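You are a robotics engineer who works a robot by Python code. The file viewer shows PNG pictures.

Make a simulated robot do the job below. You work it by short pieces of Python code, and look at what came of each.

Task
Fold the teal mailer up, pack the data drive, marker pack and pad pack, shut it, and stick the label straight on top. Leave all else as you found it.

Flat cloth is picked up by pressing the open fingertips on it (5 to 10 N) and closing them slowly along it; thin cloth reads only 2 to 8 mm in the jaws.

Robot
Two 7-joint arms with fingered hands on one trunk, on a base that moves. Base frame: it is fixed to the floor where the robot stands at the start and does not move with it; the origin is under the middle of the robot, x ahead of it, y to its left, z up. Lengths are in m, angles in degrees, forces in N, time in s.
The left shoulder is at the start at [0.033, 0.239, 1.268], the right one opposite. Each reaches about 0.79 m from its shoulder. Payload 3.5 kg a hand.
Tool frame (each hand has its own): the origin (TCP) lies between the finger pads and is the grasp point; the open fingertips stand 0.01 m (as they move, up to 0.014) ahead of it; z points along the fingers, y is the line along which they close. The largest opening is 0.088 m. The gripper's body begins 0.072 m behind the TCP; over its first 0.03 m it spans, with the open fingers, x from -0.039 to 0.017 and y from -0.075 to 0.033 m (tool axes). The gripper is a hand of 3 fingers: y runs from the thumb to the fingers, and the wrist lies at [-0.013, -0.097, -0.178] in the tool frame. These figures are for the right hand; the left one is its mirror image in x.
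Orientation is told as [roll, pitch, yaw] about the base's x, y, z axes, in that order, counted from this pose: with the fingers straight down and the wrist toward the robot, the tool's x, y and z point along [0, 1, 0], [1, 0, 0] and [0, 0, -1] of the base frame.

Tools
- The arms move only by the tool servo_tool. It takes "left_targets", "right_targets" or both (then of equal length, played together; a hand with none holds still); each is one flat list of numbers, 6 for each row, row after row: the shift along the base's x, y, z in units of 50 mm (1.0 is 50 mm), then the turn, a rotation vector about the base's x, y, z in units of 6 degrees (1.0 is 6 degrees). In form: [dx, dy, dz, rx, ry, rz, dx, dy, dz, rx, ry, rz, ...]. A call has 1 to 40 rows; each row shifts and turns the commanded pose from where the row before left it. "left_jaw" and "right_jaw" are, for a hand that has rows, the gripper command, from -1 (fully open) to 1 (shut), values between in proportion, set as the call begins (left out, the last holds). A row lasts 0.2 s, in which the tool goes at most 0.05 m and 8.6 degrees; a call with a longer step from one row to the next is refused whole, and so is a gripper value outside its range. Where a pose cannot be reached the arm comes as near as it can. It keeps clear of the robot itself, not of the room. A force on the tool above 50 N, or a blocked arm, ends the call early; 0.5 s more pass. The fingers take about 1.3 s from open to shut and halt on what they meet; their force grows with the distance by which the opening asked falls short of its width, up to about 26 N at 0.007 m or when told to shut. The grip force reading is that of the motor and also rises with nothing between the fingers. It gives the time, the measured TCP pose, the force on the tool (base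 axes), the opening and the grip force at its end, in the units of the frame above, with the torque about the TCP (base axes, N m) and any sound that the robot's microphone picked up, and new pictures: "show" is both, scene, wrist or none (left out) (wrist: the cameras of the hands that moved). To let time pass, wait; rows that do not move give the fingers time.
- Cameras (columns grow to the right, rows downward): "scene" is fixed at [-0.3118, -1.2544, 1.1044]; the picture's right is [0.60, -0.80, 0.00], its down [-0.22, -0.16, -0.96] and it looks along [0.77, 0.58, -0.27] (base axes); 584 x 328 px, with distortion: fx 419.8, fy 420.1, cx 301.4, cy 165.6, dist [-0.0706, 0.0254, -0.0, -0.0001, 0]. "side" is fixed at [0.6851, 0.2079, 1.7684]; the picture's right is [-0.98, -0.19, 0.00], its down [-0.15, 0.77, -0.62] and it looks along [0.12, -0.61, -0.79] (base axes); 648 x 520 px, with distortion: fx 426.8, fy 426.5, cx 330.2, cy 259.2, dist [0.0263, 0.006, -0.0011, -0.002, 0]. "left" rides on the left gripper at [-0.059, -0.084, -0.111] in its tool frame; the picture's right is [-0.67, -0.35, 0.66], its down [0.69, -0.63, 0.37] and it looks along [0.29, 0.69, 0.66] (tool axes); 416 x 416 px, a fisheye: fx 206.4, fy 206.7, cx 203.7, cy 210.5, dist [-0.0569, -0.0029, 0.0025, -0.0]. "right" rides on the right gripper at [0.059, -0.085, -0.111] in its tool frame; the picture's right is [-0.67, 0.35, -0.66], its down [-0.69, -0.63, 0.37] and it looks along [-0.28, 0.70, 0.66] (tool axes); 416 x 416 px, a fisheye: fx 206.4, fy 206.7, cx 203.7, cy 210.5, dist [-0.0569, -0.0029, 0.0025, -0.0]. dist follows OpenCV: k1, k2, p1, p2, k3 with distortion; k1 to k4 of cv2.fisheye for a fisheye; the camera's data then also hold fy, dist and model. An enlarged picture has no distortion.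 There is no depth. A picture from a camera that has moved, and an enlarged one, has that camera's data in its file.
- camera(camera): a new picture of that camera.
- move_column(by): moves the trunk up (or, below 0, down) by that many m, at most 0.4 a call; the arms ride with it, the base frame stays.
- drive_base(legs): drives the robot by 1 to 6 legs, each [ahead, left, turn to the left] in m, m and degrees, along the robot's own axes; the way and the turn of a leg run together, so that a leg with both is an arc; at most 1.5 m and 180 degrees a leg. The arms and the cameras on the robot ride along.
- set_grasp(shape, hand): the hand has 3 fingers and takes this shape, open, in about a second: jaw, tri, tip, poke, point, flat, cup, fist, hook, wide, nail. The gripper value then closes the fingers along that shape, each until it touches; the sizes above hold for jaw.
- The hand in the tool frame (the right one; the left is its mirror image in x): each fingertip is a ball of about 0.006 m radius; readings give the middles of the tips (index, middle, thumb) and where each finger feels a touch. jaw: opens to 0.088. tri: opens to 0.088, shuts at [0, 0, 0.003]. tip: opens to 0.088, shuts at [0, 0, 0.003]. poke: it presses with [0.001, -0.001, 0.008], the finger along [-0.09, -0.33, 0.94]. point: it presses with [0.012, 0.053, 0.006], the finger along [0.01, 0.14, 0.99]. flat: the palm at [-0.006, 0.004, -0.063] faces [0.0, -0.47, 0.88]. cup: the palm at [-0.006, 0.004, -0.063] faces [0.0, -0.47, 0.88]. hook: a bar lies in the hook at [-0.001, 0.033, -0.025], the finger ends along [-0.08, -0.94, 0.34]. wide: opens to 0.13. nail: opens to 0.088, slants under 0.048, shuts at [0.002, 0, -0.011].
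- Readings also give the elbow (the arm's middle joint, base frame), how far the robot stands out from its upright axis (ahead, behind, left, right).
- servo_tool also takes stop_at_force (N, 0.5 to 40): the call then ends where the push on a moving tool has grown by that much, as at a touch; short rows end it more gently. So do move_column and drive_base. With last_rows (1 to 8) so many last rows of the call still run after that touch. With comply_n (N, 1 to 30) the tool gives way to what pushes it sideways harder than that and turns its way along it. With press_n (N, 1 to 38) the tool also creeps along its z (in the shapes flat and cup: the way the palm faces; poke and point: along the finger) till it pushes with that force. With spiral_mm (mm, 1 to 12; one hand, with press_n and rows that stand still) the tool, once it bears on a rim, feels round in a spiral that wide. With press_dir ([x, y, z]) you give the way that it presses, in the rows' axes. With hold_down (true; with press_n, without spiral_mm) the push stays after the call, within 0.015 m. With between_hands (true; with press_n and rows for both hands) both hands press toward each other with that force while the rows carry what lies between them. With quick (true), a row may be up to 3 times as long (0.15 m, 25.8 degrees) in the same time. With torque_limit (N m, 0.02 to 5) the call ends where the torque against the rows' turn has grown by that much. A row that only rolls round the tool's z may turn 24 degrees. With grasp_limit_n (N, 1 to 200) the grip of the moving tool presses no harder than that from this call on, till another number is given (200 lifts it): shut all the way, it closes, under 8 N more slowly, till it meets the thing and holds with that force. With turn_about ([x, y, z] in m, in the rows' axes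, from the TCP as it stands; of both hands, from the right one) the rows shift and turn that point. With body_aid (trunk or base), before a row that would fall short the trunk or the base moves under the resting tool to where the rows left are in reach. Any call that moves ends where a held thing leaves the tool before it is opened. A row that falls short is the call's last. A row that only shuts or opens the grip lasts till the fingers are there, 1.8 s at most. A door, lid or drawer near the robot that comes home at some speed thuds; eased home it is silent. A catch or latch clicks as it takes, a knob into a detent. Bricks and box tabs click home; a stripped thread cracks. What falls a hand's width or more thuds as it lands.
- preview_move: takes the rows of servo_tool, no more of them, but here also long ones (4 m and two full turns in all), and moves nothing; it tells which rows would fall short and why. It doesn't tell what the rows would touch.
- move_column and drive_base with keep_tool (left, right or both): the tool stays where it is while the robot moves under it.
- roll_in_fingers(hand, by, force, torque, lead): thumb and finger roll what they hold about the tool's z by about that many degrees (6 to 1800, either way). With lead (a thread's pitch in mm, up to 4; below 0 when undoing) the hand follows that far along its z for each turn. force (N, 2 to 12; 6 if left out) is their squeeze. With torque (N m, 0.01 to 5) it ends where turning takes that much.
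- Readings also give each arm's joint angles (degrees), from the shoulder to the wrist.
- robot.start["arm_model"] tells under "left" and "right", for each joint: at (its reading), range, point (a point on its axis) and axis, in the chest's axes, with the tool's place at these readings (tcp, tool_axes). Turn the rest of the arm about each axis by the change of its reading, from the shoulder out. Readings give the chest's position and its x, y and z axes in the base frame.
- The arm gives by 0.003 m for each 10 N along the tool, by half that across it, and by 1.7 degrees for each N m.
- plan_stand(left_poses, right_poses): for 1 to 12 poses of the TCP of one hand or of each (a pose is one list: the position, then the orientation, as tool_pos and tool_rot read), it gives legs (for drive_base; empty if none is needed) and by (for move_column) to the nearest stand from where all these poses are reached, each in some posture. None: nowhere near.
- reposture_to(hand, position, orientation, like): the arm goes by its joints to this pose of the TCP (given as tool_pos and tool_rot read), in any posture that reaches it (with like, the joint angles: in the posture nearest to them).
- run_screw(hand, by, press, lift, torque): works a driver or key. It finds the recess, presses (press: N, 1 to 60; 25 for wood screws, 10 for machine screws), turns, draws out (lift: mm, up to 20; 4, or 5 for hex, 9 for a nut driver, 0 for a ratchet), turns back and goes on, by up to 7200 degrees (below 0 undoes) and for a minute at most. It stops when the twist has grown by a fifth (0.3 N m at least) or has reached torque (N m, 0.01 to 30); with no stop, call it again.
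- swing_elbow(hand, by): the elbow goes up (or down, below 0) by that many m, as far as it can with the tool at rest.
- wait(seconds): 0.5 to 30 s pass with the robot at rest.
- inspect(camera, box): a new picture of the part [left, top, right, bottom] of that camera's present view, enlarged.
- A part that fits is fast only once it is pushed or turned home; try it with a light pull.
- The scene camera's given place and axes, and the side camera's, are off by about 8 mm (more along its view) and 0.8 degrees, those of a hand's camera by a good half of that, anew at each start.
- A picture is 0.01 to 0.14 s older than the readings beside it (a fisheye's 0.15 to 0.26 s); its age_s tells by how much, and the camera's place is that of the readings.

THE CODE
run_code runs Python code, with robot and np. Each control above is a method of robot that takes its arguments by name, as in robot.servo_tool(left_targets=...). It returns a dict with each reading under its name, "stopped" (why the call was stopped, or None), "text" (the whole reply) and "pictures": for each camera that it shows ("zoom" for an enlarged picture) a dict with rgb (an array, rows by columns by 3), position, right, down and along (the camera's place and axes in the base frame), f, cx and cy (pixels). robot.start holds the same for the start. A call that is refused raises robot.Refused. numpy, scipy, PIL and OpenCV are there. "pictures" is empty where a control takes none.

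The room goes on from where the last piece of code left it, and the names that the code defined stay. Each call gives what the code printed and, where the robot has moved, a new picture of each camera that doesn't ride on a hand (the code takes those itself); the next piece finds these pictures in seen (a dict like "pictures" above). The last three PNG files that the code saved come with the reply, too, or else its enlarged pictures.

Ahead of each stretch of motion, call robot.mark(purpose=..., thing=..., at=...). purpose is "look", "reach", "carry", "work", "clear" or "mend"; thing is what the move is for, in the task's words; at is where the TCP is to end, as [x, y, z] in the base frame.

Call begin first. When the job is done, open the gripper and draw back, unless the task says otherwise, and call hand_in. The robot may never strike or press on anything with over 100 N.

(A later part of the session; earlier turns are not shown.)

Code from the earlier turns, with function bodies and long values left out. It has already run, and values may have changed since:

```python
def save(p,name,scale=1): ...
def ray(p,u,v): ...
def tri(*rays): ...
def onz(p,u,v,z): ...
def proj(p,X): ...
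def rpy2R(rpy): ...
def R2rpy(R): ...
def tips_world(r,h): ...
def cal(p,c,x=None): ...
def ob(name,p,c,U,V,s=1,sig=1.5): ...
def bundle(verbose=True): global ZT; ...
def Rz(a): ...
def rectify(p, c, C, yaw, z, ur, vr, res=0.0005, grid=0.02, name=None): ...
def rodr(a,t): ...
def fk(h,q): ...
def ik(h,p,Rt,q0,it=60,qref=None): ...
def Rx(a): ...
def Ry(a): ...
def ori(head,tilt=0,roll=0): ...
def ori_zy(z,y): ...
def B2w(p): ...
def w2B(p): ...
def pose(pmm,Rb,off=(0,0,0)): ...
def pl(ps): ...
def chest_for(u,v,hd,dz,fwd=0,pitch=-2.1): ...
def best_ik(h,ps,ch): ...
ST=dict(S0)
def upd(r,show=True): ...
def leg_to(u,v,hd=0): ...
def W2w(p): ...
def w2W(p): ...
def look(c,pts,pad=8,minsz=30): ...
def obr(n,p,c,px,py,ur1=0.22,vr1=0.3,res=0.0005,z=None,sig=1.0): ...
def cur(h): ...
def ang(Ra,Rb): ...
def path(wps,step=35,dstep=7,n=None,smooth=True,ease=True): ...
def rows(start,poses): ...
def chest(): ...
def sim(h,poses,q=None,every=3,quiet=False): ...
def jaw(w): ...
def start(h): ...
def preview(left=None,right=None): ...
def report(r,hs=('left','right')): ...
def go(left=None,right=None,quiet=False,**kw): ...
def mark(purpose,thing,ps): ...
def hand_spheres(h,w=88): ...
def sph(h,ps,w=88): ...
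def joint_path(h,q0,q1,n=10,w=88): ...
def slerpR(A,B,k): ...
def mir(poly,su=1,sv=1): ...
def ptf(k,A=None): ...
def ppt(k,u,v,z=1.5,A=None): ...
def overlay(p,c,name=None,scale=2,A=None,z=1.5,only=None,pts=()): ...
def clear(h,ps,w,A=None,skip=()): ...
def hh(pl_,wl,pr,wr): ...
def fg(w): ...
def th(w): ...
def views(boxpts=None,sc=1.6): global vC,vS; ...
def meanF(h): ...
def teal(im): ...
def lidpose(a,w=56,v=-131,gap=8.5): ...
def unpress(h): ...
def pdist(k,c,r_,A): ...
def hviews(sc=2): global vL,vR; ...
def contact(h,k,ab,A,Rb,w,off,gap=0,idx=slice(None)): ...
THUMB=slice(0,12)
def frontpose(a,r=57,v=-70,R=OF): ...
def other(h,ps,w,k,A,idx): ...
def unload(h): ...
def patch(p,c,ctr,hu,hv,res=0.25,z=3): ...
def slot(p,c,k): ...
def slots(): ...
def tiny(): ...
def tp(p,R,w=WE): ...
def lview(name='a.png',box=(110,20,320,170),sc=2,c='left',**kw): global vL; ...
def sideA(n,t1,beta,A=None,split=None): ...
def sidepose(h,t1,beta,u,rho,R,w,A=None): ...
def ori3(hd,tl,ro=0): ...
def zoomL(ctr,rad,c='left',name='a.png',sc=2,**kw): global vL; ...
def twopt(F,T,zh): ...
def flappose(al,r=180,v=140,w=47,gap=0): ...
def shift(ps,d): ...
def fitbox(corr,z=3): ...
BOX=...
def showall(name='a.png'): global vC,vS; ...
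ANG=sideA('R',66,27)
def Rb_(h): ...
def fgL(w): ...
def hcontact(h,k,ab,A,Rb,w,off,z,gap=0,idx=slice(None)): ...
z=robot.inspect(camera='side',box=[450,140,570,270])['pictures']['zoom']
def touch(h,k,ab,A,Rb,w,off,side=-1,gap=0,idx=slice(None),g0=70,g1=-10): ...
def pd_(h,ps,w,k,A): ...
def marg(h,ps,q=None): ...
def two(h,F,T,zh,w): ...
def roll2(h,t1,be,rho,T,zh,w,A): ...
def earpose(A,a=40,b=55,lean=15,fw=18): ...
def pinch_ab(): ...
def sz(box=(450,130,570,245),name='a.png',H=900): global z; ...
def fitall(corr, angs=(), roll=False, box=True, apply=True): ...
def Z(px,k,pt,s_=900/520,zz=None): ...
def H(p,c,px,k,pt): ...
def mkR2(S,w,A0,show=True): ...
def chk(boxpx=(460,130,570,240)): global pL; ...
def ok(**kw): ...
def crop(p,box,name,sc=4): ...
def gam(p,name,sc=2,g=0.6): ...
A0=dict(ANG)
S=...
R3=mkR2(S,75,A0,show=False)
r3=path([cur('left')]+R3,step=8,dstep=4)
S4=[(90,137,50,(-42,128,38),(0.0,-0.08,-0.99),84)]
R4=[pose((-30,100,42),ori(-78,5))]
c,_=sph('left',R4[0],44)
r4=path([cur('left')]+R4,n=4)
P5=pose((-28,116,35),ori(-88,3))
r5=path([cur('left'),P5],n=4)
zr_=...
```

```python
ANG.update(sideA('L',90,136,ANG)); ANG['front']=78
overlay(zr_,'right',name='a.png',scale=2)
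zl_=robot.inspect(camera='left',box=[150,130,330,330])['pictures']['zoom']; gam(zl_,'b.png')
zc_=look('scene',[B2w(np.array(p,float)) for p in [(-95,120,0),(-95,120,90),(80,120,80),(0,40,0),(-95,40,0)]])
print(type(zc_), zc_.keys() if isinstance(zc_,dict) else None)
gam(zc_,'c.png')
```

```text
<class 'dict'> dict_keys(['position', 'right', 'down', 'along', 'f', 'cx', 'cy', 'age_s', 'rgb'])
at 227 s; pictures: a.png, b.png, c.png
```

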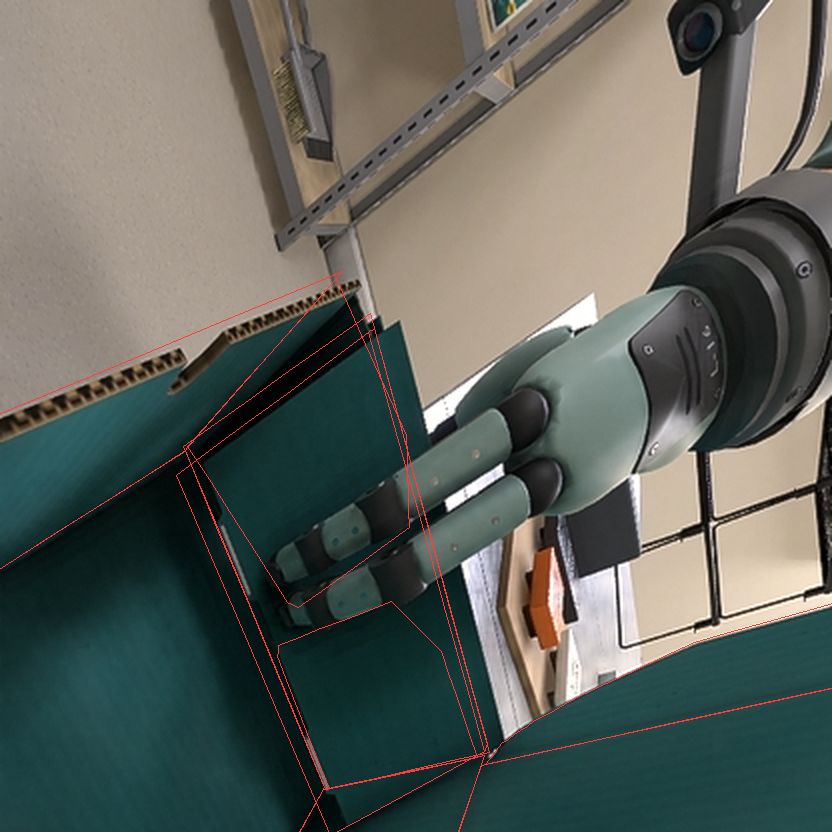

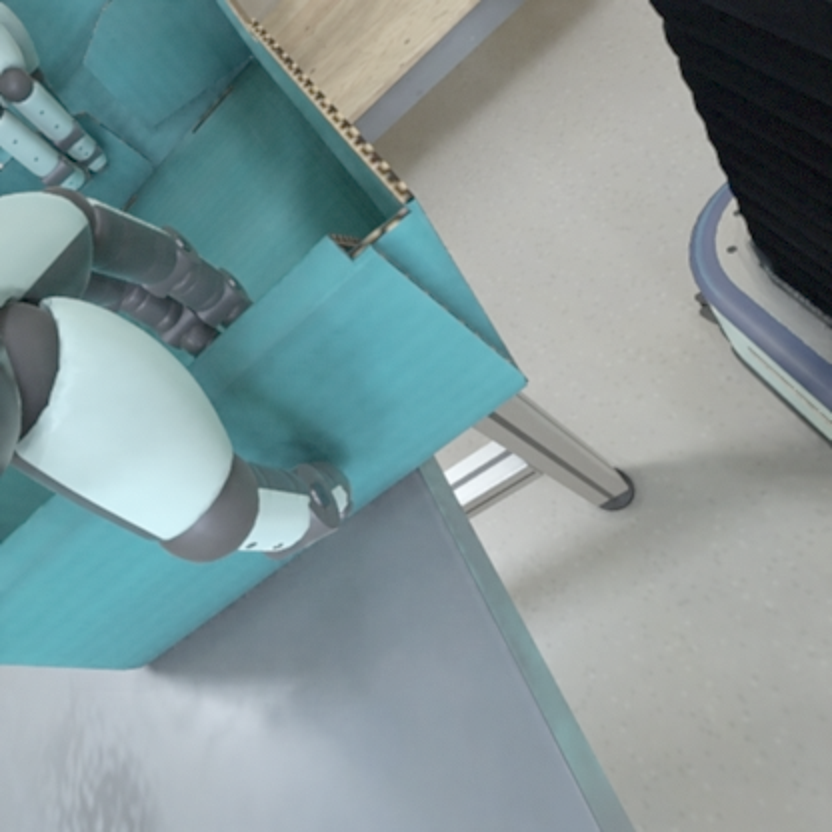

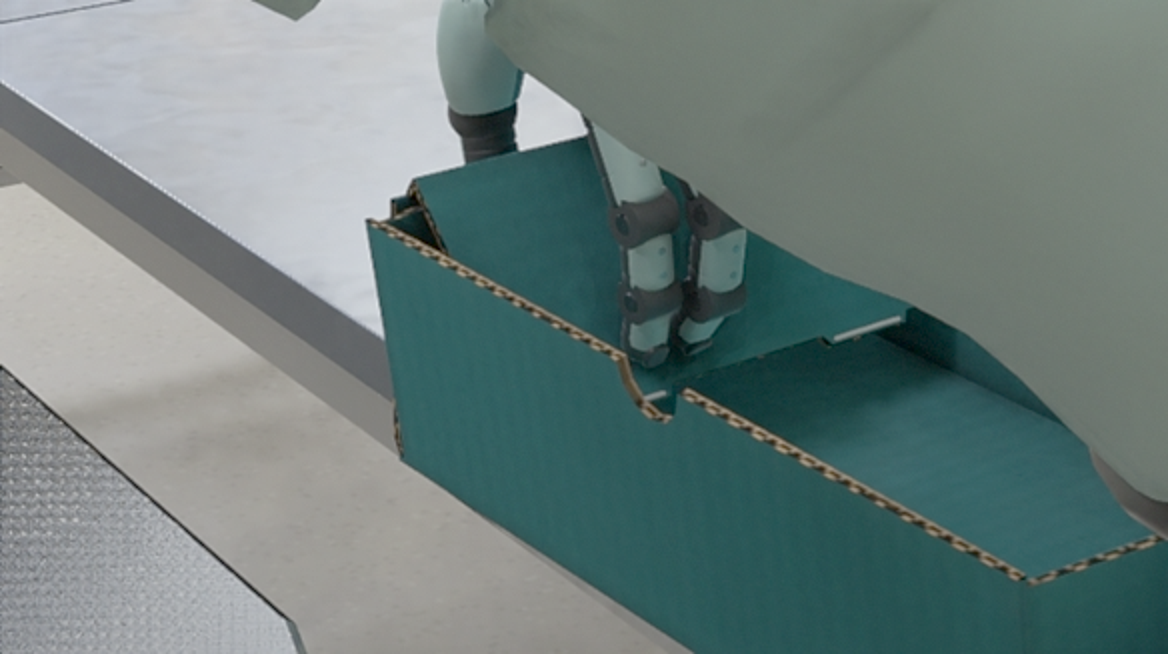

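```python
def sideB(n,t1,s1,s2,A=None):
    A=dict(A or ANG); A['out'+n]=t1; A['sp'+n]=s1; A['in'+n]=s2; return A
cc=[H(zl_,'left',(528,381),'base',(-78,120,0)),H(zl_,'left',(147,667),'base',(78,120,0)),H(zl_,'left',(413,198),'front',(-147.5,116.5,0)),H(zl_,'left',(375,247),'outL',(-78,190,0)),H(zl_,'left',(333,236),'inL',(-74,196.3,0)),
    (zc_,'scene',(370/2,221/2),'front',(-147.5,116.5,0)),(zc_,'scene',(403/2,460/2),'base',(-78,117,0)),(zc_,'scene',(1031/2,582/2),'front',(-147.5,-116.5,0)),(zc_,'scene',(415/2,179/2),'inL',(-74,196.3,0)),(zc_,'scene',(393/2,201/2),'outL',(-78,190,0)),
    H(zr_,'right',(360,283),'front',(-147.5,116.5,1.5)),H(zr_,'right',(400,322),'inL',(-74,196.3,0)),H(zr_,'right',(204,462),'inL',(-71,266,0)),H(zr_,'right',(345,822),'inL',(71,266,0))]
ANG.update(sideB('L',88,40,95))
x=fitall(cc,('front','outL','spL','inL'),apply=False)
x=fitall(cc,('front','outL','spL','inL'),roll=True,apply=False)
print(ptf('outL',sideB('L',90,90,90)),ptf('spL',sideB('L',90,90,90))[1],ppt('inL',0,266,1.5,sideB('L',90,90,90)),ppt('outL',0,190,0,sideB('L',90,90,90)),ppt('outL',0,190,3,sideB('L',90,90,90)))
```

```text
du,dv,dyaw,roll [-0.  -3.4 -0.1  0. ] {'front': 81.2, 'outL': 88.7, 'spL': -6.9, 'inL': 147.7} res [0.4 1.8 0.9 1.4 1.8 1.5 2.9 0.9 2.3 0.3 5.1 4.1 2.8 0.6]
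du,dv,dyaw,roll [-0.  -3.6 -0.1  0.3] {'front': 81.1, 'outL': 88.8, 'spL': -6.8, 'inL': 147.7} res [0.2 1.7 0.8 1.4 1.8 1.6 2.9 0.1 2.3 0.2 5.1 4.1 2.7 0.6]
(array([[ 1.,  0.,  0.],
       [ 0.,  0., -1.],
       [ 0.,  1.,  0.]]), array([   0.,  119., -116.])) [  0.  307.5  75.5] [  0.  111.2   4.3] [  0. 119.  74.] [  0. 116.  74.]
at 227 s; pictures: none, as the robot has not moved
```

```python
ANG.update(sideB('L',89,35,100)); ANG['front']=80
WA=66; D=np.linalg.norm(np.array(fgL(WA))-np.array(th(WA)))
def TF(T,Fv,Fz,zh,w=WA,h='left'):
    f=np.array(fgL(w) if h=='left' else fg(w)); D=np.linalg.norm(f-np.array(th(w)))
    du=np.sqrt(max(D*D-(Fv-T[1])**2-(Fz-T[2])**2,1)); F=(T[0]+du,Fv,Fz)
    return two(h,F,np.array(T,float),zh,w)
WP=[TF((-62,139,46),71,46,(0,0,-1)),TF((-88,130,48),71,47,(0,0,-1)),TF((-99,119,49),71,47,(0,0,-1)),TF((-97,106,50),71,47,(0,0.03,-1)),TF((-85.5,105,50),71,47,(0,0.06,-1)),
    TF((-85.5,105,48),87,40,(0,0.16,-1)),TF((-85.5,106,46),100,35,(0,0.25,-1))]
for ps,(s1,s2,fr) in zip(WP,[(30,98,80)]*4+[(30,98,88),(55,100,88),(75,100,88)]):
    A=sideB('L',90,s1,s2); A['front']=fr; c,_=sph('left',ps,WA)
    print(np.round(w2B(ps[0])),np.round(c[[12,23]]).tolist(),np.round(pd_('left',ps,WA,'inL',A)[[12,23,28,33]]),clear('left',ps,WA,A,skip=('inL',)))
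ra=path([cur('left'),WP[0]],n=4); rb=path([WP[0]]+WP[1:5],step=10,dstep=5); rc=path(WP[4:],step=7,dstep=4)
print(len(rb),len(rc),ok(left=ra+rb+rc))
sim('left',ra+rb+rc,every=3)
```

```text
[-43. 104.  49.] [[-28.0, 68.0, 46.0], [-16.0, 75.0, 46.0]] [-5. -6. 11. 22.] {'outL': (13, 0), 'spL': (14, 5), 'fearL': (16, 0)}
[-62. 100.  50.] [[-41.0, 67.0, 47.0], [-30.0, 76.0, 47.0]] [-4. -6. 10. 23.] {'fearL': (7, 2), 'front': (8, 0), 'outL': (8, 0)}
[-68.  94.  51.] [[-41.0, 66.0, 47.0], [-32.0, 77.0, 47.0]] [-3. -5.  9. 23.] {'front': (3, 4), 'fearL': (5, 4), 'outL': (14, 0)}
[-62.  87.  51.] [[-30.0, 65.0, 47.0], [-23.0, 77.0, 47.0]] [-3. -5.  8. 25.] {'front': (0, 4), 'fearL': (5, 3), 'outL': (15, 0)}
[-50.  87.  51.] [[-18.0, 65.0, 47.0], [-11.0, 77.0, 47.0]] [-3. -5.  9. 27.] {'front': (-1, 4), 'fearL': (5, 3), 'outL': (7, 0)}
[-47.  95.  47.] [[-11.0, 80.0, 39.0], [-7.0, 94.0, 41.0]] [ 5. -6.  5. 18.] {'front': (-2, 4), 'fearL': (5, 0), 'outL': (7, 0)}
[-46. 101.  43.] [[-9.0, 93.0, 33.0], [-7.0, 107.0, 37.0]] [ 7. -6. -2. 12.] {'front': (-4, 5), 'fearL': (1, 23), 'spL': (2, 31)}
11 8 True
left 2 e0.000 m1 [ 117.   53. -146.  128.  142.   25.  -57.] elbowB [-66. 334. 478.]
left 3 e0.005 m0 [ 119.   51. -147.  131.  148.   31.  -60.] elbowB [-63. 322. 484.]
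left 4 e0.004 m0 [ 119.   50. -147.  133.  151.   36.  -62.] elbowB [-62. 318. 483.]
left 5 e0.002 m0 [ 119.   49. -147.  135.  154.   40.  -63.] elbowB [-60. 313. 483.]
left 8 e0.000 m2 [ 118.   45. -145.  139.  161.   54.  -64.] elbowB [-53. 294. 478.]
left 10 e0.010 m0 [ 120.   39. -145.  140.  164.   61.  -59.] elbowB [-48. 263. 482.]
left 11 e0.018 m0 [ 123.   33. -147.  139.  164.   63.  -51.] elbowB [-49. 228. 492.]
left 12 e0.049 m0 [ 127.   27. -147.  139.  164.   64.  -42.] elbowB [-55. 190. 503.]
left 13 e0.068 m0 [ 129.   24. -147.  138.  164.   63.  -38.] elbowB [-61. 172. 508.]
left 14 e0.084 m0 [ 130.   21. -147.  137.  164.   61.  -36.] elbowB [-65. 159. 513.]
left 15 e0.113 m0 [ 133.   16. -147.  137.  164.   60.  -28.] elbowB [-78. 128. 519.]
left 16 e0.144 m0 [ 138.    8. -147.  137.  164.   58.  -17.] elbowB [-100.   87.  523.]
left 17 e0.169 m0 [ 143.   -2. -147.  137.  164.   53.   -2.] elbowB [-134.   38.  521.]
left 18 e0.180 m0 [ 148.  -12. -147.  136.  164.   48.   15.] elbowB [-173.   -4.  509.]
left 19 e0.179 m0 [ 152.  -20. -147.  135.  164.   43.   29.] elbowB [-203.  -29.  494.]
left 20 e0.175 m0 [ 154.  -23. -147.  134.  164.   38.   37.] elbowB [-219.  -39.  488.]
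left 21 e0.171 m0 [ 155.  -23. -147.  132.  164.   33.   42.] elbowB [-223.  -40.  492.]
left 22 e0.169 m0 [ 156.  -23. -147.  131.  164.   29.   46.] elbowB [-226.  -40.  494.]
at 229 s; pictures: scene, side
```

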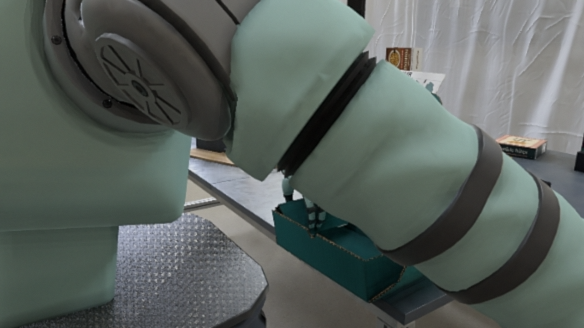

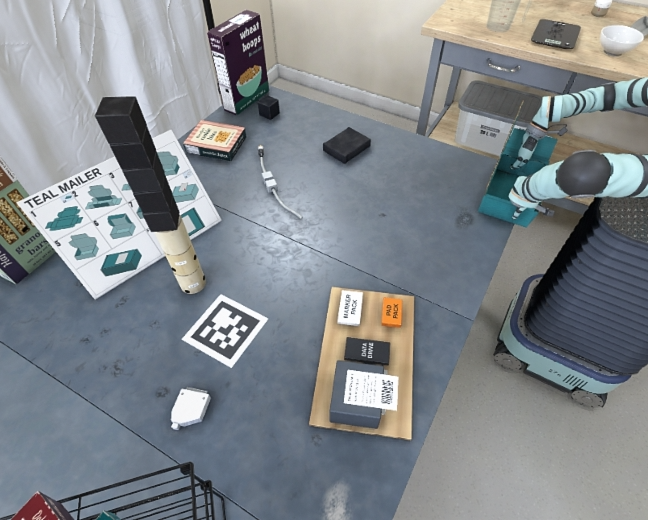

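```python
def TFc(T,Fv,Fz,zh,fr,w=WA):
    T=list(T); A=dict(ANG); A['front']=fr
    for it in range(5):
        ps=TF(T,Fv,Fz,zh,w); T[0]+=pd_('left',ps,w,'front',A)[THUMB].min()
    return ps
WP=[TF((-62,139,48),68,53,(0,0,-1)),TF((-89,130,49),67,55,(0,0,-1)),TF((-100,119,50),67,55,(0,0,-1)),TF((-98,106,51),67,55,(0,0.03,-1)),TFc((-85.5,105,51),67,55,(0,0.06,-1),87.5),
    TFc((-85.5,105,48),82,41,(0,0.16,-1),87.5),TFc((-85.5,106,44),96,33,(0,0.27,-1),87.5)]
for ps,(s1,s2,fr) in zip(WP,[(30,95,80)]*4+[(30,95,87.5),(55,98,87.5),(75,100,87.5)]):
    A=sideB('L',90,s1,s2); A['front']=fr; c,_=sph('left',ps,WA)
    print(np.round(w2B(ps[0])),np.round(c[[0,12,23]]).tolist(),np.round(pd_('left',ps,WA,'inL',A)[[12,23,28,33]]),clear('left',ps,WA,A,skip=('inL',)))
ra=path([cur('left'),shift(cur('left'),(-3,-2,7)),WP[0]],n=4); rb=path([WP[0]]+WP[1:5],step=10,dstep=5); rc=path(WP[4:],step=7,dstep=4)
if ok(left=ra+rb+rc):
    mark('mend','teal mailer (front wall upright again)',rb[-1])
    r=go(left=ra,left_jaw=jaw(WA)); print(r['stopped'])
    zc_=look('scene',[B2w(np.array(p,float)) for p in [(-95,120,0),(-95,120,90),(80,120,80),(0,40,0),(-95,40,0)]]); gam(zc_,'c.png',sc=1)
```

```text
[-46. 103.  53.] [[-62.0, 138.0, 49.0], [-34.0, 65.0, 53.0], [-21.0, 71.0, 53.0]] [-1. -4. 16. 26.] {'outL': (13, 0), 'fearL': (16, 0), 'spL': (16, 5)}
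[-66.  98.  55.] [[-89.0, 129.0, 50.0], [-47.0, 63.0, 55.0], [-36.0, 71.0, 55.0]] [ 2. -3. 17. 28.] {'fearL': (7, 0), 'front': (8, 0), 'outL': (9, 0)}
[-71.  92.  55.] [[-99.0, 118.0, 51.0], [-46.0, 62.0, 55.0], [-36.0, 72.0, 55.0]] [ 2. -3. 16. 29.] {'front': (6, 3), 'fearL': (7, 3), 'outL': (15, 0)}
[-64.  86.  56.] [[-97.0, 106.0, 52.0], [-33.0, 61.0, 55.0], [-26.0, 73.0, 55.0]] [ 3. -4. 15. 31.] {'front': (3, 3), 'fearL': (7, 3), 'outL': (16, 0)}
[-53.  85.  56.] [[-86.0, 105.0, 52.0], [-21.0, 61.0, 55.0], [-14.0, 73.0, 55.0]] [ 3. -4. 16. 32.] {'front': (0, 0), 'fearL': (6, 1), 'outL': (8, 0)}
[-50.  92.  47.] [[-87.0, 105.0, 48.0], [-15.0, 76.0, 40.0], [-10.0, 89.0, 42.0]] [ 8. -3. 10. 21.] {'front': (0, 4), 'fearL': (6, 0), 'outL': (8, 0)}
[-50.  99.  41.] [[-88.0, 106.0, 44.0], [-13.0, 89.0, 31.0], [-11.0, 103.0, 35.0]] [11. -2.  3. 13.] {'front': (0, 5), 'fearL': (5, 23), 'spL': (6, 31)}
t 232.6 stopped None
left B [-46.4 105.4  51.8] z [ 0.03 -0.06 -1.  ] y [ 0.42 -0.91  0.07] F_B [-1.1 -0.8  0.4] w 0.0655 grip 0.0 q [ 113.   61. -140.  132.  152.   26.  -72.]
    tips [[-34.5, 68.4, 50.4], [-22.2, 72.1, 52.3], [-62.5, 140.5, 47.5]]
right B [  20.2 -111.4   37.6] z [ 0.25 -0.19 -0.95] y [ 0.04  0.98 -0.19] F_B [-0.8 -1.3 17.7] w 0.0001 grip 25.3 q [ 48.  40. -46. 111.  83. -87.  -9.]
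    tips [[16.8, -109.8, 33.7], [27.9, -109.1, 36.8], [20.3, -118.5, 36.6]]
   | left_touch: [-, [0.0112, 0.04, 0.009], -]
   | right_touch: [[0.005, -0.0012, 0.0027], [-0.0063, 0.0007, 0.0034], [-0.0006, -0.0042, 0.0015]]
   | left joints allow a turn about the tool's z of: [270.0, -40.0]
None
at 233 s; pictures: scene, side, c.png
```

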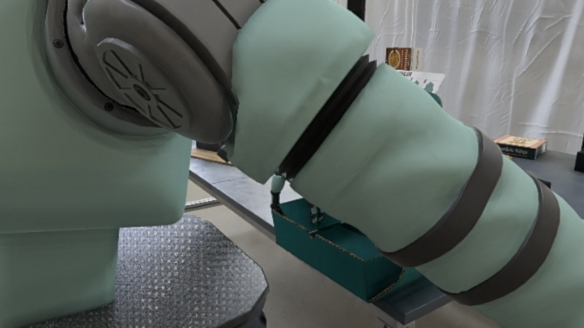

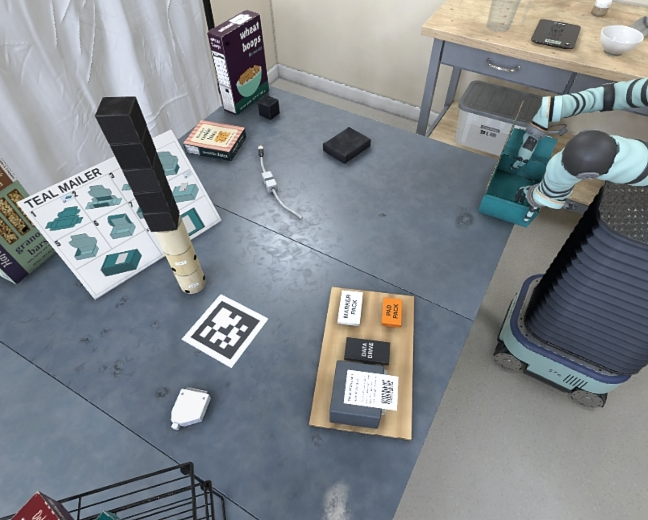

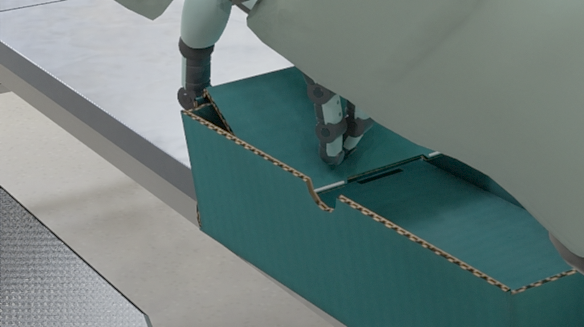

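```python
WP[1]=TF((-90,131,49),67,55,(0,0,-1)); WP[2]=TF((-102,119,50),67,55,(0,0,-1)); WP[3]=TF((-100,106,51),67,55,(0,0.03,-1))
rb=path([cur('left')]+WP[1:5],step=10,dstep=5); rc=path(WP[4:],step=7,dstep=4)
if ok(left=rb+rc):
    mark('mend','teal mailer (front wall upright again)',rb[-1])
    r=go(left=rb+[rb[-1]]*2); print(r['stopped'])
    zc_=look('scene',[B2w(np.array(p,float)) for p in [(-95,120,0),(-95,120,90),(80,120,80),(0,40,0),(-95,40,0)]]); gam(zc_,'c.png',sc=2)
    zr_=robot.inspect(camera='right',box=[190,45,320,175])['pictures']['zoom']; gam(zr_,'b.png')
```

```text
left hand would fall short: row 16, 17, 18 (row 16: joint 3, 5 at its end (1 is at the shoulder); short by 0.002 m and 3.0 degrees; another posture of the arm reaches the last pose; with body_aid the robot looks for a place from which the rows are in reach)
left fingertips at the last pose, as now bent (base frame): [[0.293, -0.845, 0.791], [0.3, -0.834, 0.796], [0.225, -0.808, 0.806]]
at 233 s; pictures: scene, side
```

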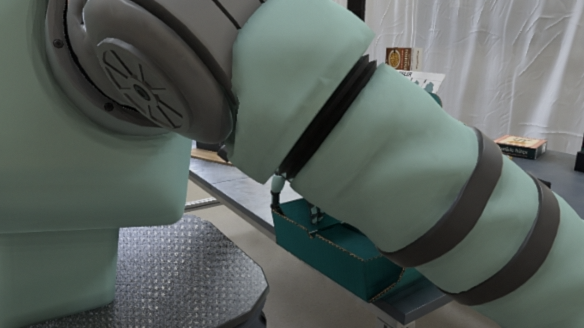

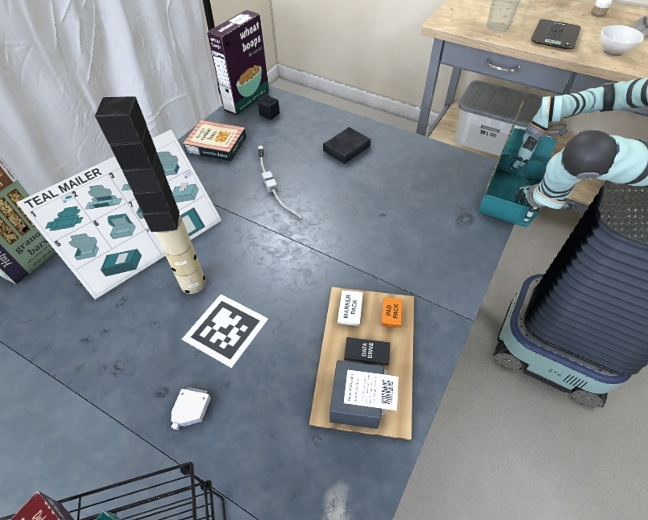

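```python
def pv(**kw):
    r=robot.preview_move(**{h+'_targets':rows(start(h),ps) for h,ps in kw.items()}); return r['text'].split('\n')[0][:170]
for name,(T6,F6,z6,T7,F7,z7) in {
 'lean.15':((-85.5,105,48),(82,41),(0,0.1,-1),(-85.5,108,44),(96,33),(0,0.16,-1)),
 'lean.27 v110':((-85.5,108,48),(82,41),(0,0.16,-1),(-85.5,111,44),(96,33),(0,0.27,-1)),
 'low thumb':((-85.5,107,38),(82,41),(0,0.16,-1),(-85.5,110,28),(96,34),(0,0.22,-1)),
 'high thumb':((-85.5,107,54),(82,41),(0,0.16,-1),(-85.5,110,54),(96,34),(0,0.22,-1)),
 'lean0':((-85.5,107,46),(82,41),(0,0.03,-1),(-85.5,110,40),(96,34),(0,0.05,-1))}.items():
    W6=TFc(T6,*F6,z6,87.5); W7=TFc(T7,*F7,z7,87.5)
    rc=path([WP[4],W6,W7],step=7,dstep=4); A=sideB('L',90,75,100); A['front']=87.5
    print(name,len(rb),len(rc),pv(left=rb+rc),np.round(pd_('left',W7,WA,'inL',A)[[23,25,28,31,33]]),clear('left',W7,WA,A,skip=('inL','front')))
print(robot.start['arm_model']['left']['range'])
```

```text
lean.15 12 8 left hand would fall short: row 15, 16, 17, 18 (row 15: joint 3, 5 at its end (1 is at the shoulder); short by 0.002 m and 3.0 degrees; another posture of the arm reaches [-3. -1.  0.  1.  9.] {'spL': (2, 31), 'fearL': (5, 23), 'bearL': (7, 28)}
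lean.27 v110 12 8 left hand would fall short: row 15, 16, 17, 18 (row 15: joint 3, 5 at its end (1 is at the shoulder); short by 0.002 m and 3.0 degrees; another posture of the arm reaches [-2. -0.  3.  5. 13.] {'fearL': (4, 0), 'outL': (5, 0), 'spL': (6, 31)}
low thumb 12 8 left hand would fall short: row 16 (row 16: joint 3, 5 at its end (1 is at the shoulder); short by 0.003 m and 3.0 degrees; another posture of the arm reaches the last po [-2. -1.  1.  2.  8.] {'fearL': (2, 0), 'spL': (3, 31), 'outL': (4, 0)}
high thumb 12 9 left hand would fall short: row 15, 16, 17, 18 (row 15: joint 3, 5 at its end (1 is at the shoulder); short by 0.001 m and 3.0 degrees; another posture of the arm reaches [-2. -0.  3.  4. 13.] {'fearL': (5, 3), 'spL': (6, 31), 'outL': (7, 1)}
lean0 12 8 every row is in reach [-3. -3. -3. -4.  7.] {'spL': (-3, 31), 'outL': (2, 31), 'fearL': (3, 5)}
[[-66.0, 170.0], [-23.0, 147.0], [-147.0, 147.0], [2.0, 144.0], [-164.0, 164.0], [-164.0, 164.0], [-172.0, 172.0]]
at 233 s; pictures: scene, side
```

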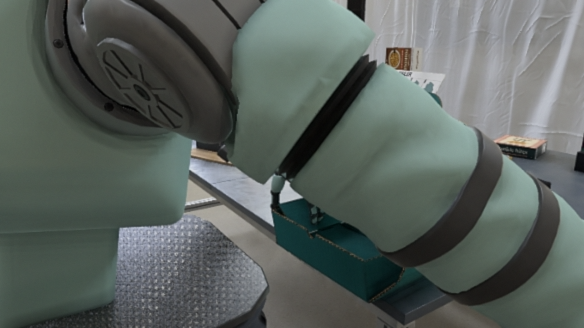

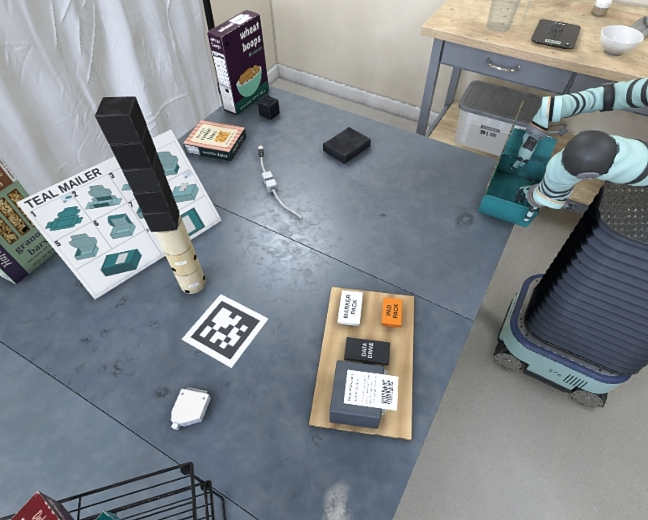

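```python
for tz7,ln,tv in [(34,0.12,106),(30,0.16,106),(26,0.2,106),(34,0.16,102),(28,0.22,102),(38,0.1,104)]:
    W6=TFc((-85.5,tv,(51+tz7)/2),82,42,(0,ln*0.5,-1),87.5); W7=TFc((-85.5,tv,tz7),96,34,(0,ln,-1),87.5)
    rc=path([WP[4],W6,W7],step=7,dstep=4); A=sideB('L',90,75,100); A['front']=87.5
    print((tz7,ln,tv),pv(left=rb+rc+[shift(W7,(0,4,-8))])[:60],np.round(pd_('left',W7,WA,'inL',A)[[23,25,28,31,33]]),clear('left',W7,WA,A,skip=('inL','front')))
```

```text
(34, 0.12, 106) left hand would fall short: row 16 (row 16: joint 3, 5 at it [-3. -2. -1. -1.  7.] {'spL': (0, 31), 'fearL': (4, 25), 'outL': (5, 31)}
(30, 0.16, 106) every row is in reach [-3. -2. -1. -0.  7.] {'spL': (1, 31), 'fearL': (5, 25), 'outL': (6, 31)}
(26, 0.2, 106) every row is in reach [-2. -1.  0.  1.  8.] {'spL': (2, 31), 'fearL': (5, 23), 'outL': (6, 0)}
(34, 0.16, 102) left hand would fall short: row 16, 17, 18 (row 16: joint 3, [-3. -2. -1.  0.  9.] {'spL': (2, 31), 'fearL': (4, 25), 'bearL': (6, 28)}
(28, 0.22, 102) every row is in reach [-2. -1.  1.  3.  9.] {'spL': (4, 31), 'fearL': (5, 23), 'outL': (7, 23)}
(38, 0.1, 104) every row is in reach [-3. -2. -2. -2.  8.] {'spL': (-1, 31), 'fearL': (4, 26), 'outL': (4, 31)}
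at 233 s; pictures: scene, side
```

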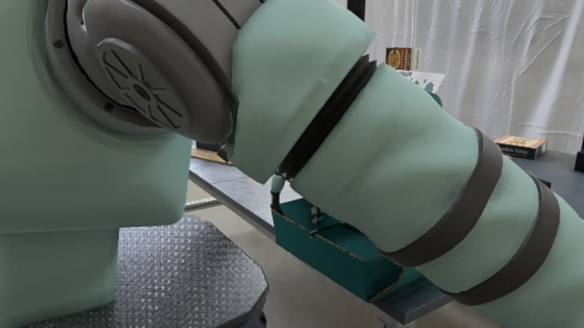

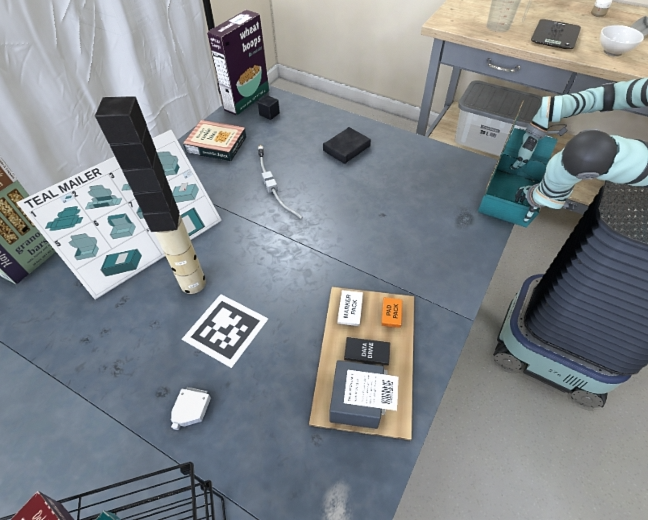

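```python
mark('mend','teal mailer (front wall upright again)',rb[-1])
r=go(left=rb+[rb[-1]]*2); print(r['stopped'])
def sc_(name='c.png',sc=2):
    global zc_
    zc_=look('scene',[B2w(np.array(p,float)) for p in [(-95,120,0),(-95,120,90),(80,120,80),(0,40,0),(-95,40,0)]]); gam(zc_,name,sc=sc)
sc_()
zr_=robot.inspect(camera='right',box=[190,45,320,175])['pictures']['zoom']; gam(zr_,'b.png')
```

```text
t 235.9 stopped None
left B [-53.6  84.9  57.1] z [ 0.08  0.01 -1.  ] y [ 0.86 -0.51  0.06] F_B [-1.2 -1.   1.9] w 0.0695 grip 13.4 q [ 123.   32. -146.  140.  164.   72.  -53.]
    tips [[-23.8, 61.2, 54.0], [-15.6, 72.6, 56.4], [-87.2, 104.8, 52.1]]
right B [  20.  -111.6   37.4] z [ 0.25 -0.19 -0.95] y [ 0.04  0.98 -0.19] F_B [-1.5  0.6 18.1] w 0.0001 grip 26.2 q [ 48.  40. -46. 110.  83. -86. -10.]
    tips [[16.7, -110.1, 33.5], [27.8, -109.3, 36.6], [20.1, -118.7, 36.4]]
   | left_mean force: [-1.52, -0.4, 0.95]
   | left_touch: [-, [0.0135, 0.0405, 0.0097], [0.0014, -0.0345, 0.0011]]
   | right_mean force: [0.28, 1.3, 17.64]
   | right_touch: [[0.0051, -0.0009, 0.0024], [-0.0058, 0.0, 0.0039], [-0.0004, -0.0037, 0.0018]]
   | left joints allow a turn about the tool's z of: [340.0, 0.0]
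None
at 236 s; pictures: scene, side, c.png, b.png
```

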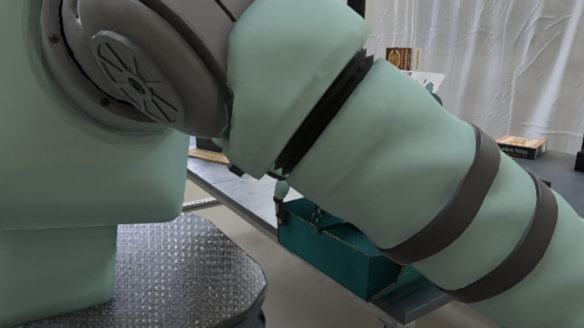

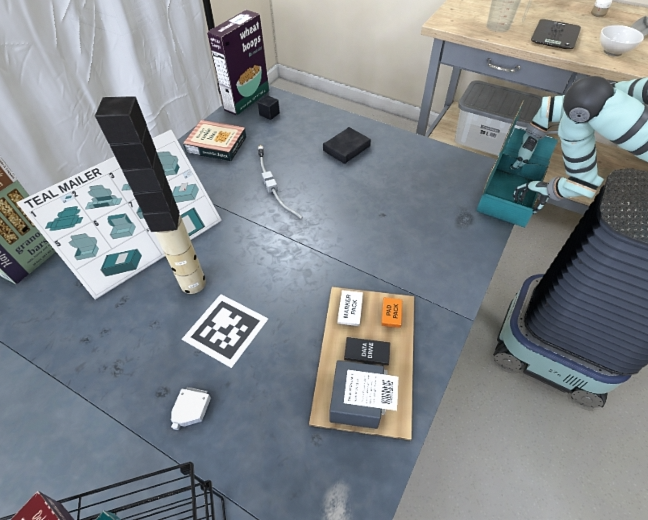

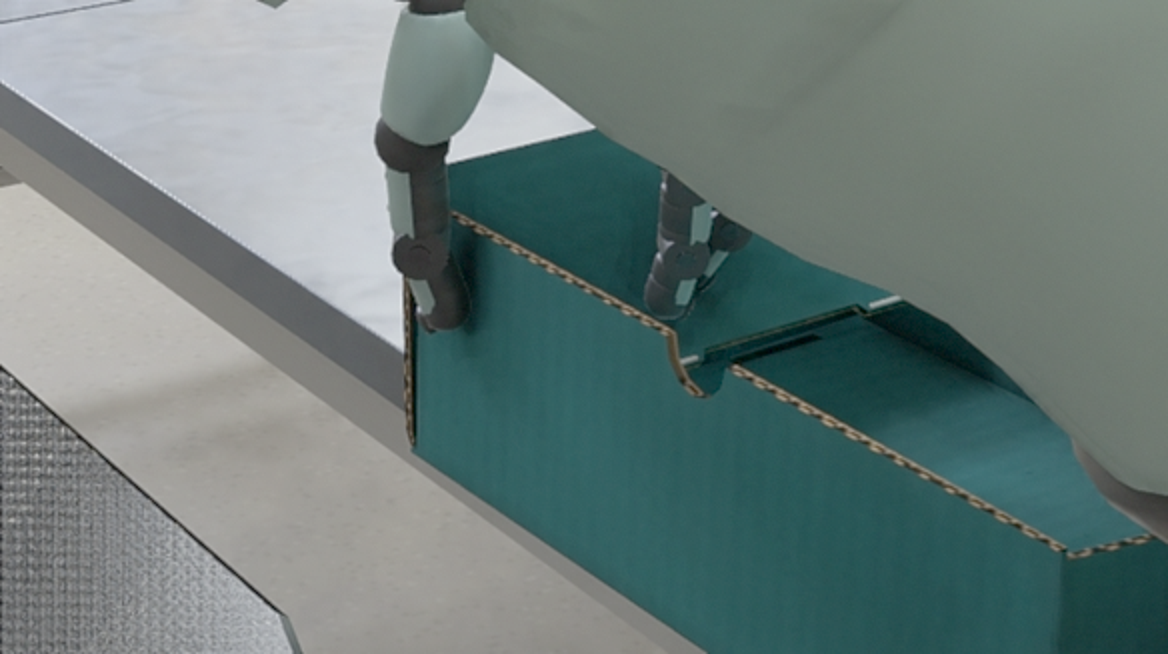

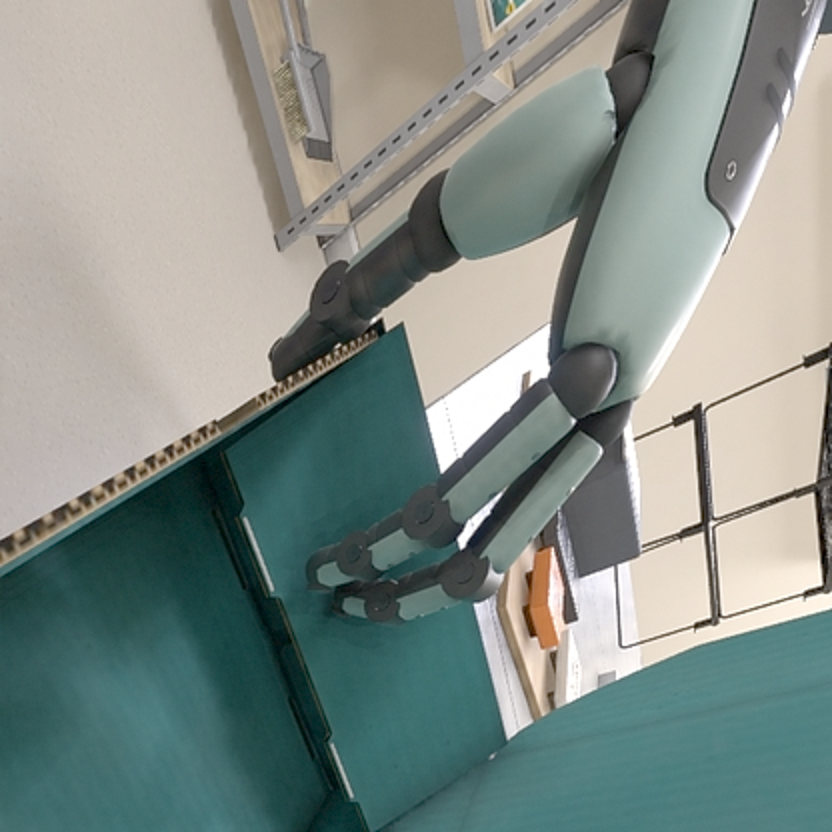

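```python
ANG['front']=88
print(pd_('left',cur('left'),WA,'front',ANG)[THUMB].min())
W6=TFc((-85.5,103,40),82,42,(0,0.11,-1),88); W7=TFc((-85.5,102,28),96,34,(0,0.22,-1),88)
rc=path([cur('left'),W6],step=7,dstep=4); print(len(rc))
if ok(left=rc+path([W6,W7],step=7,dstep=4)):
    mark('work','teal mailer (fold left inner wall down)',rc[-1])
    r=go(left=rc+[rc[-1]]*2); print(r['stopped'])
    sc_()
    zr_=robot.inspect(camera='right',box=[190,45,320,175])['pictures']['zoom']; gam(zr_,'b.png')
```

```text
1.210246599628661
6
t 237.9 stopped None
left B [-53.1  92.7  50.4] z [ 0.08  0.02 -1.  ] y [ 0.88 -0.46  0.07] F_B [-0.1 -2.5  1.3] w 0.0454 grip 0.3 q [ 121.   32. -146.  140.  163.   75.  -53.]
    tips [[-31.6, 76.3, 48.9], [-22.0, 86.2, 49.8], [-78.6, 106.7, 45.2]]
right B [  20.4 -111.6   37.3] z [ 0.25 -0.19 -0.95] y [ 0.04  0.98 -0.19] F_B [-0.4  1.5 18.4] w 0.0001 grip 26.0 q [ 48.  40. -46. 110.  83. -86. -10.]
    tips [[17.0, -110.1, 33.4], [28.1, -109.3, 36.5], [20.5, -118.7, 36.3]]
   | left_mean force: [-0.95, -2.32, 1.38]
   | left_touch: [-, [0.0131, 0.0298, 0.01], [0.0019, -0.0229, 0.0032]]
   | right_mean force: [-0.11, 1.62, 18.41]
   | right_touch: [[0.0048, -0.0001, 0.0031], [-0.0064, 0.0, 0.0039], [0.0005, -0.0045, 0.0021]]
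   | left joints allow a turn about the tool's z of: [320.0, 0.0]
None
at 238 s; pictures: scene, side, c.png, b.png
```

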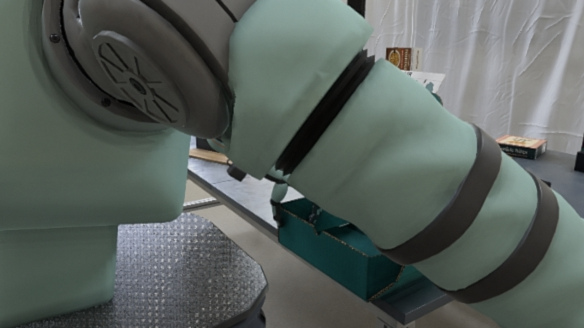

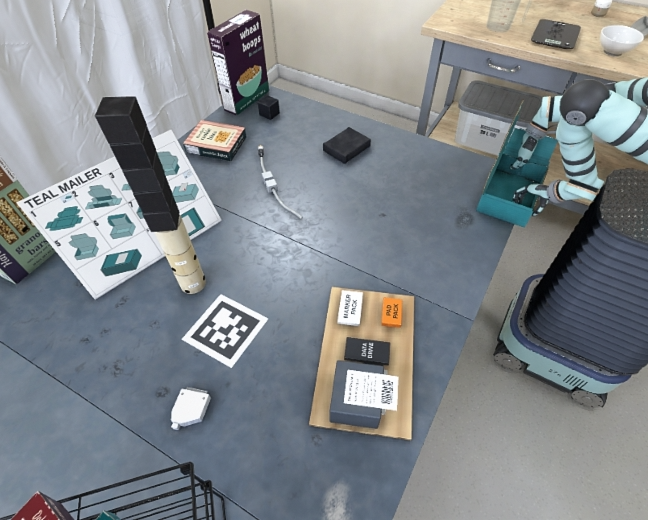

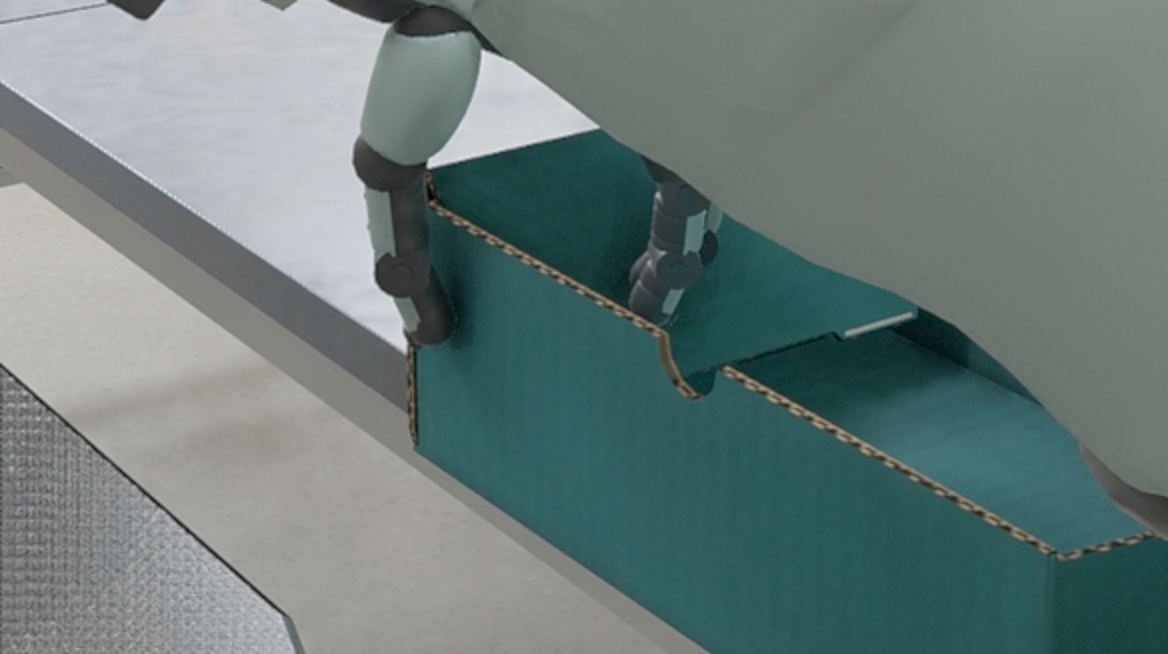

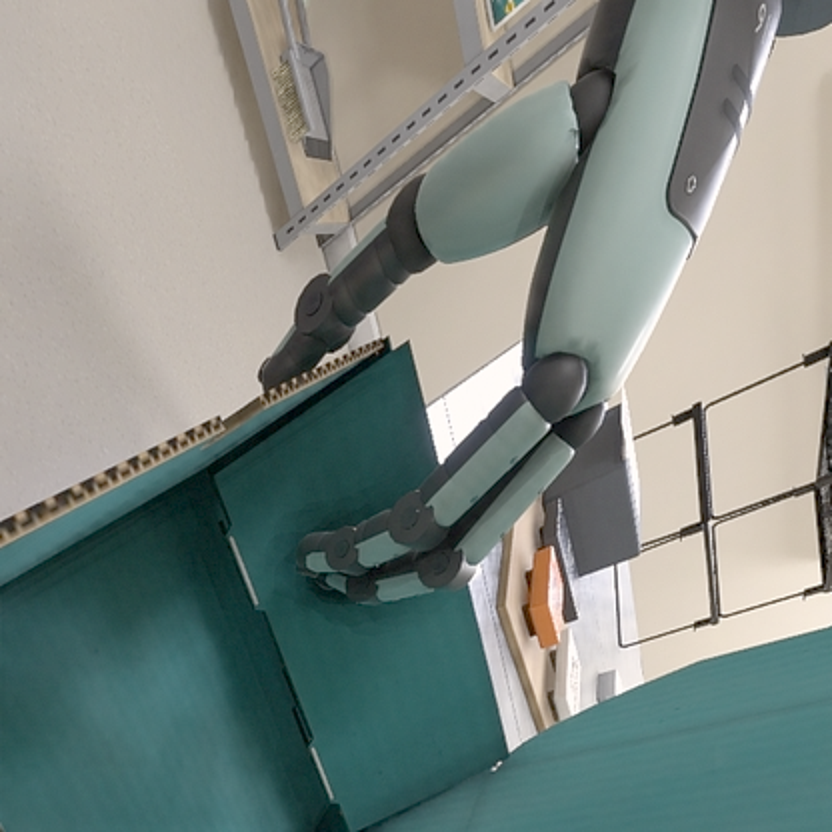

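```python
print('\n'.join(l for l in ST['text'].split('\n') if not l.startswith(('right_','chest','trunk','robot x','stands'))))
print(np.round(w2B(W6[0])), np.round(Rz(-BOX['yaw'])@W6[1],2))
pL=robot.camera(camera='left')['pictures']['left']
ANG.update(sideB('L',90,40,96))
overlay(pL,'left',name='b.png',scale=2)
sz(box=(460,130,570,240)); overlay(z,'side',name='a.png',scale=900/520)
```

```text
t: 237.9
left_tool_pos: [0.2552, -0.8311, 0.8103]
left_tool_rot: [3.1, -3.8, -43.6]
left_force: [-0.8, -2.4, 1.3]
left_mean force: [-0.95, -2.32, 1.38]
left_ft_torque: [-0.07, -0.04, -0.07]
left_width: 0.0454
left_gripper_force: 0.3
left_shape: jaw
left_fingertips: [[-0.0046, 0.0265, 0.003], [0.0086, 0.0304, 0.0031], [0.0004, -0.0294, 0.0033]]
left_touch: [-, [0.0131, 0.0298, 0.01], [0.0019, -0.0229, 0.0032]]
left_joint angles: [120.9, 31.5, -146.5, 140.0, 163.2, 75.4, -52.9]
left_elbow: [0.2992, -0.7086, 1.2396]
left joints allow a turn about the tool's z of: [320.0, 0.0]
[-48.  91.  44.] [[ 0.29  0.96  0.06]
 [ 0.95 -0.29  0.09]
 [ 0.11  0.03 -0.99]]
at 238 s; pictures: b.png, a.png
```

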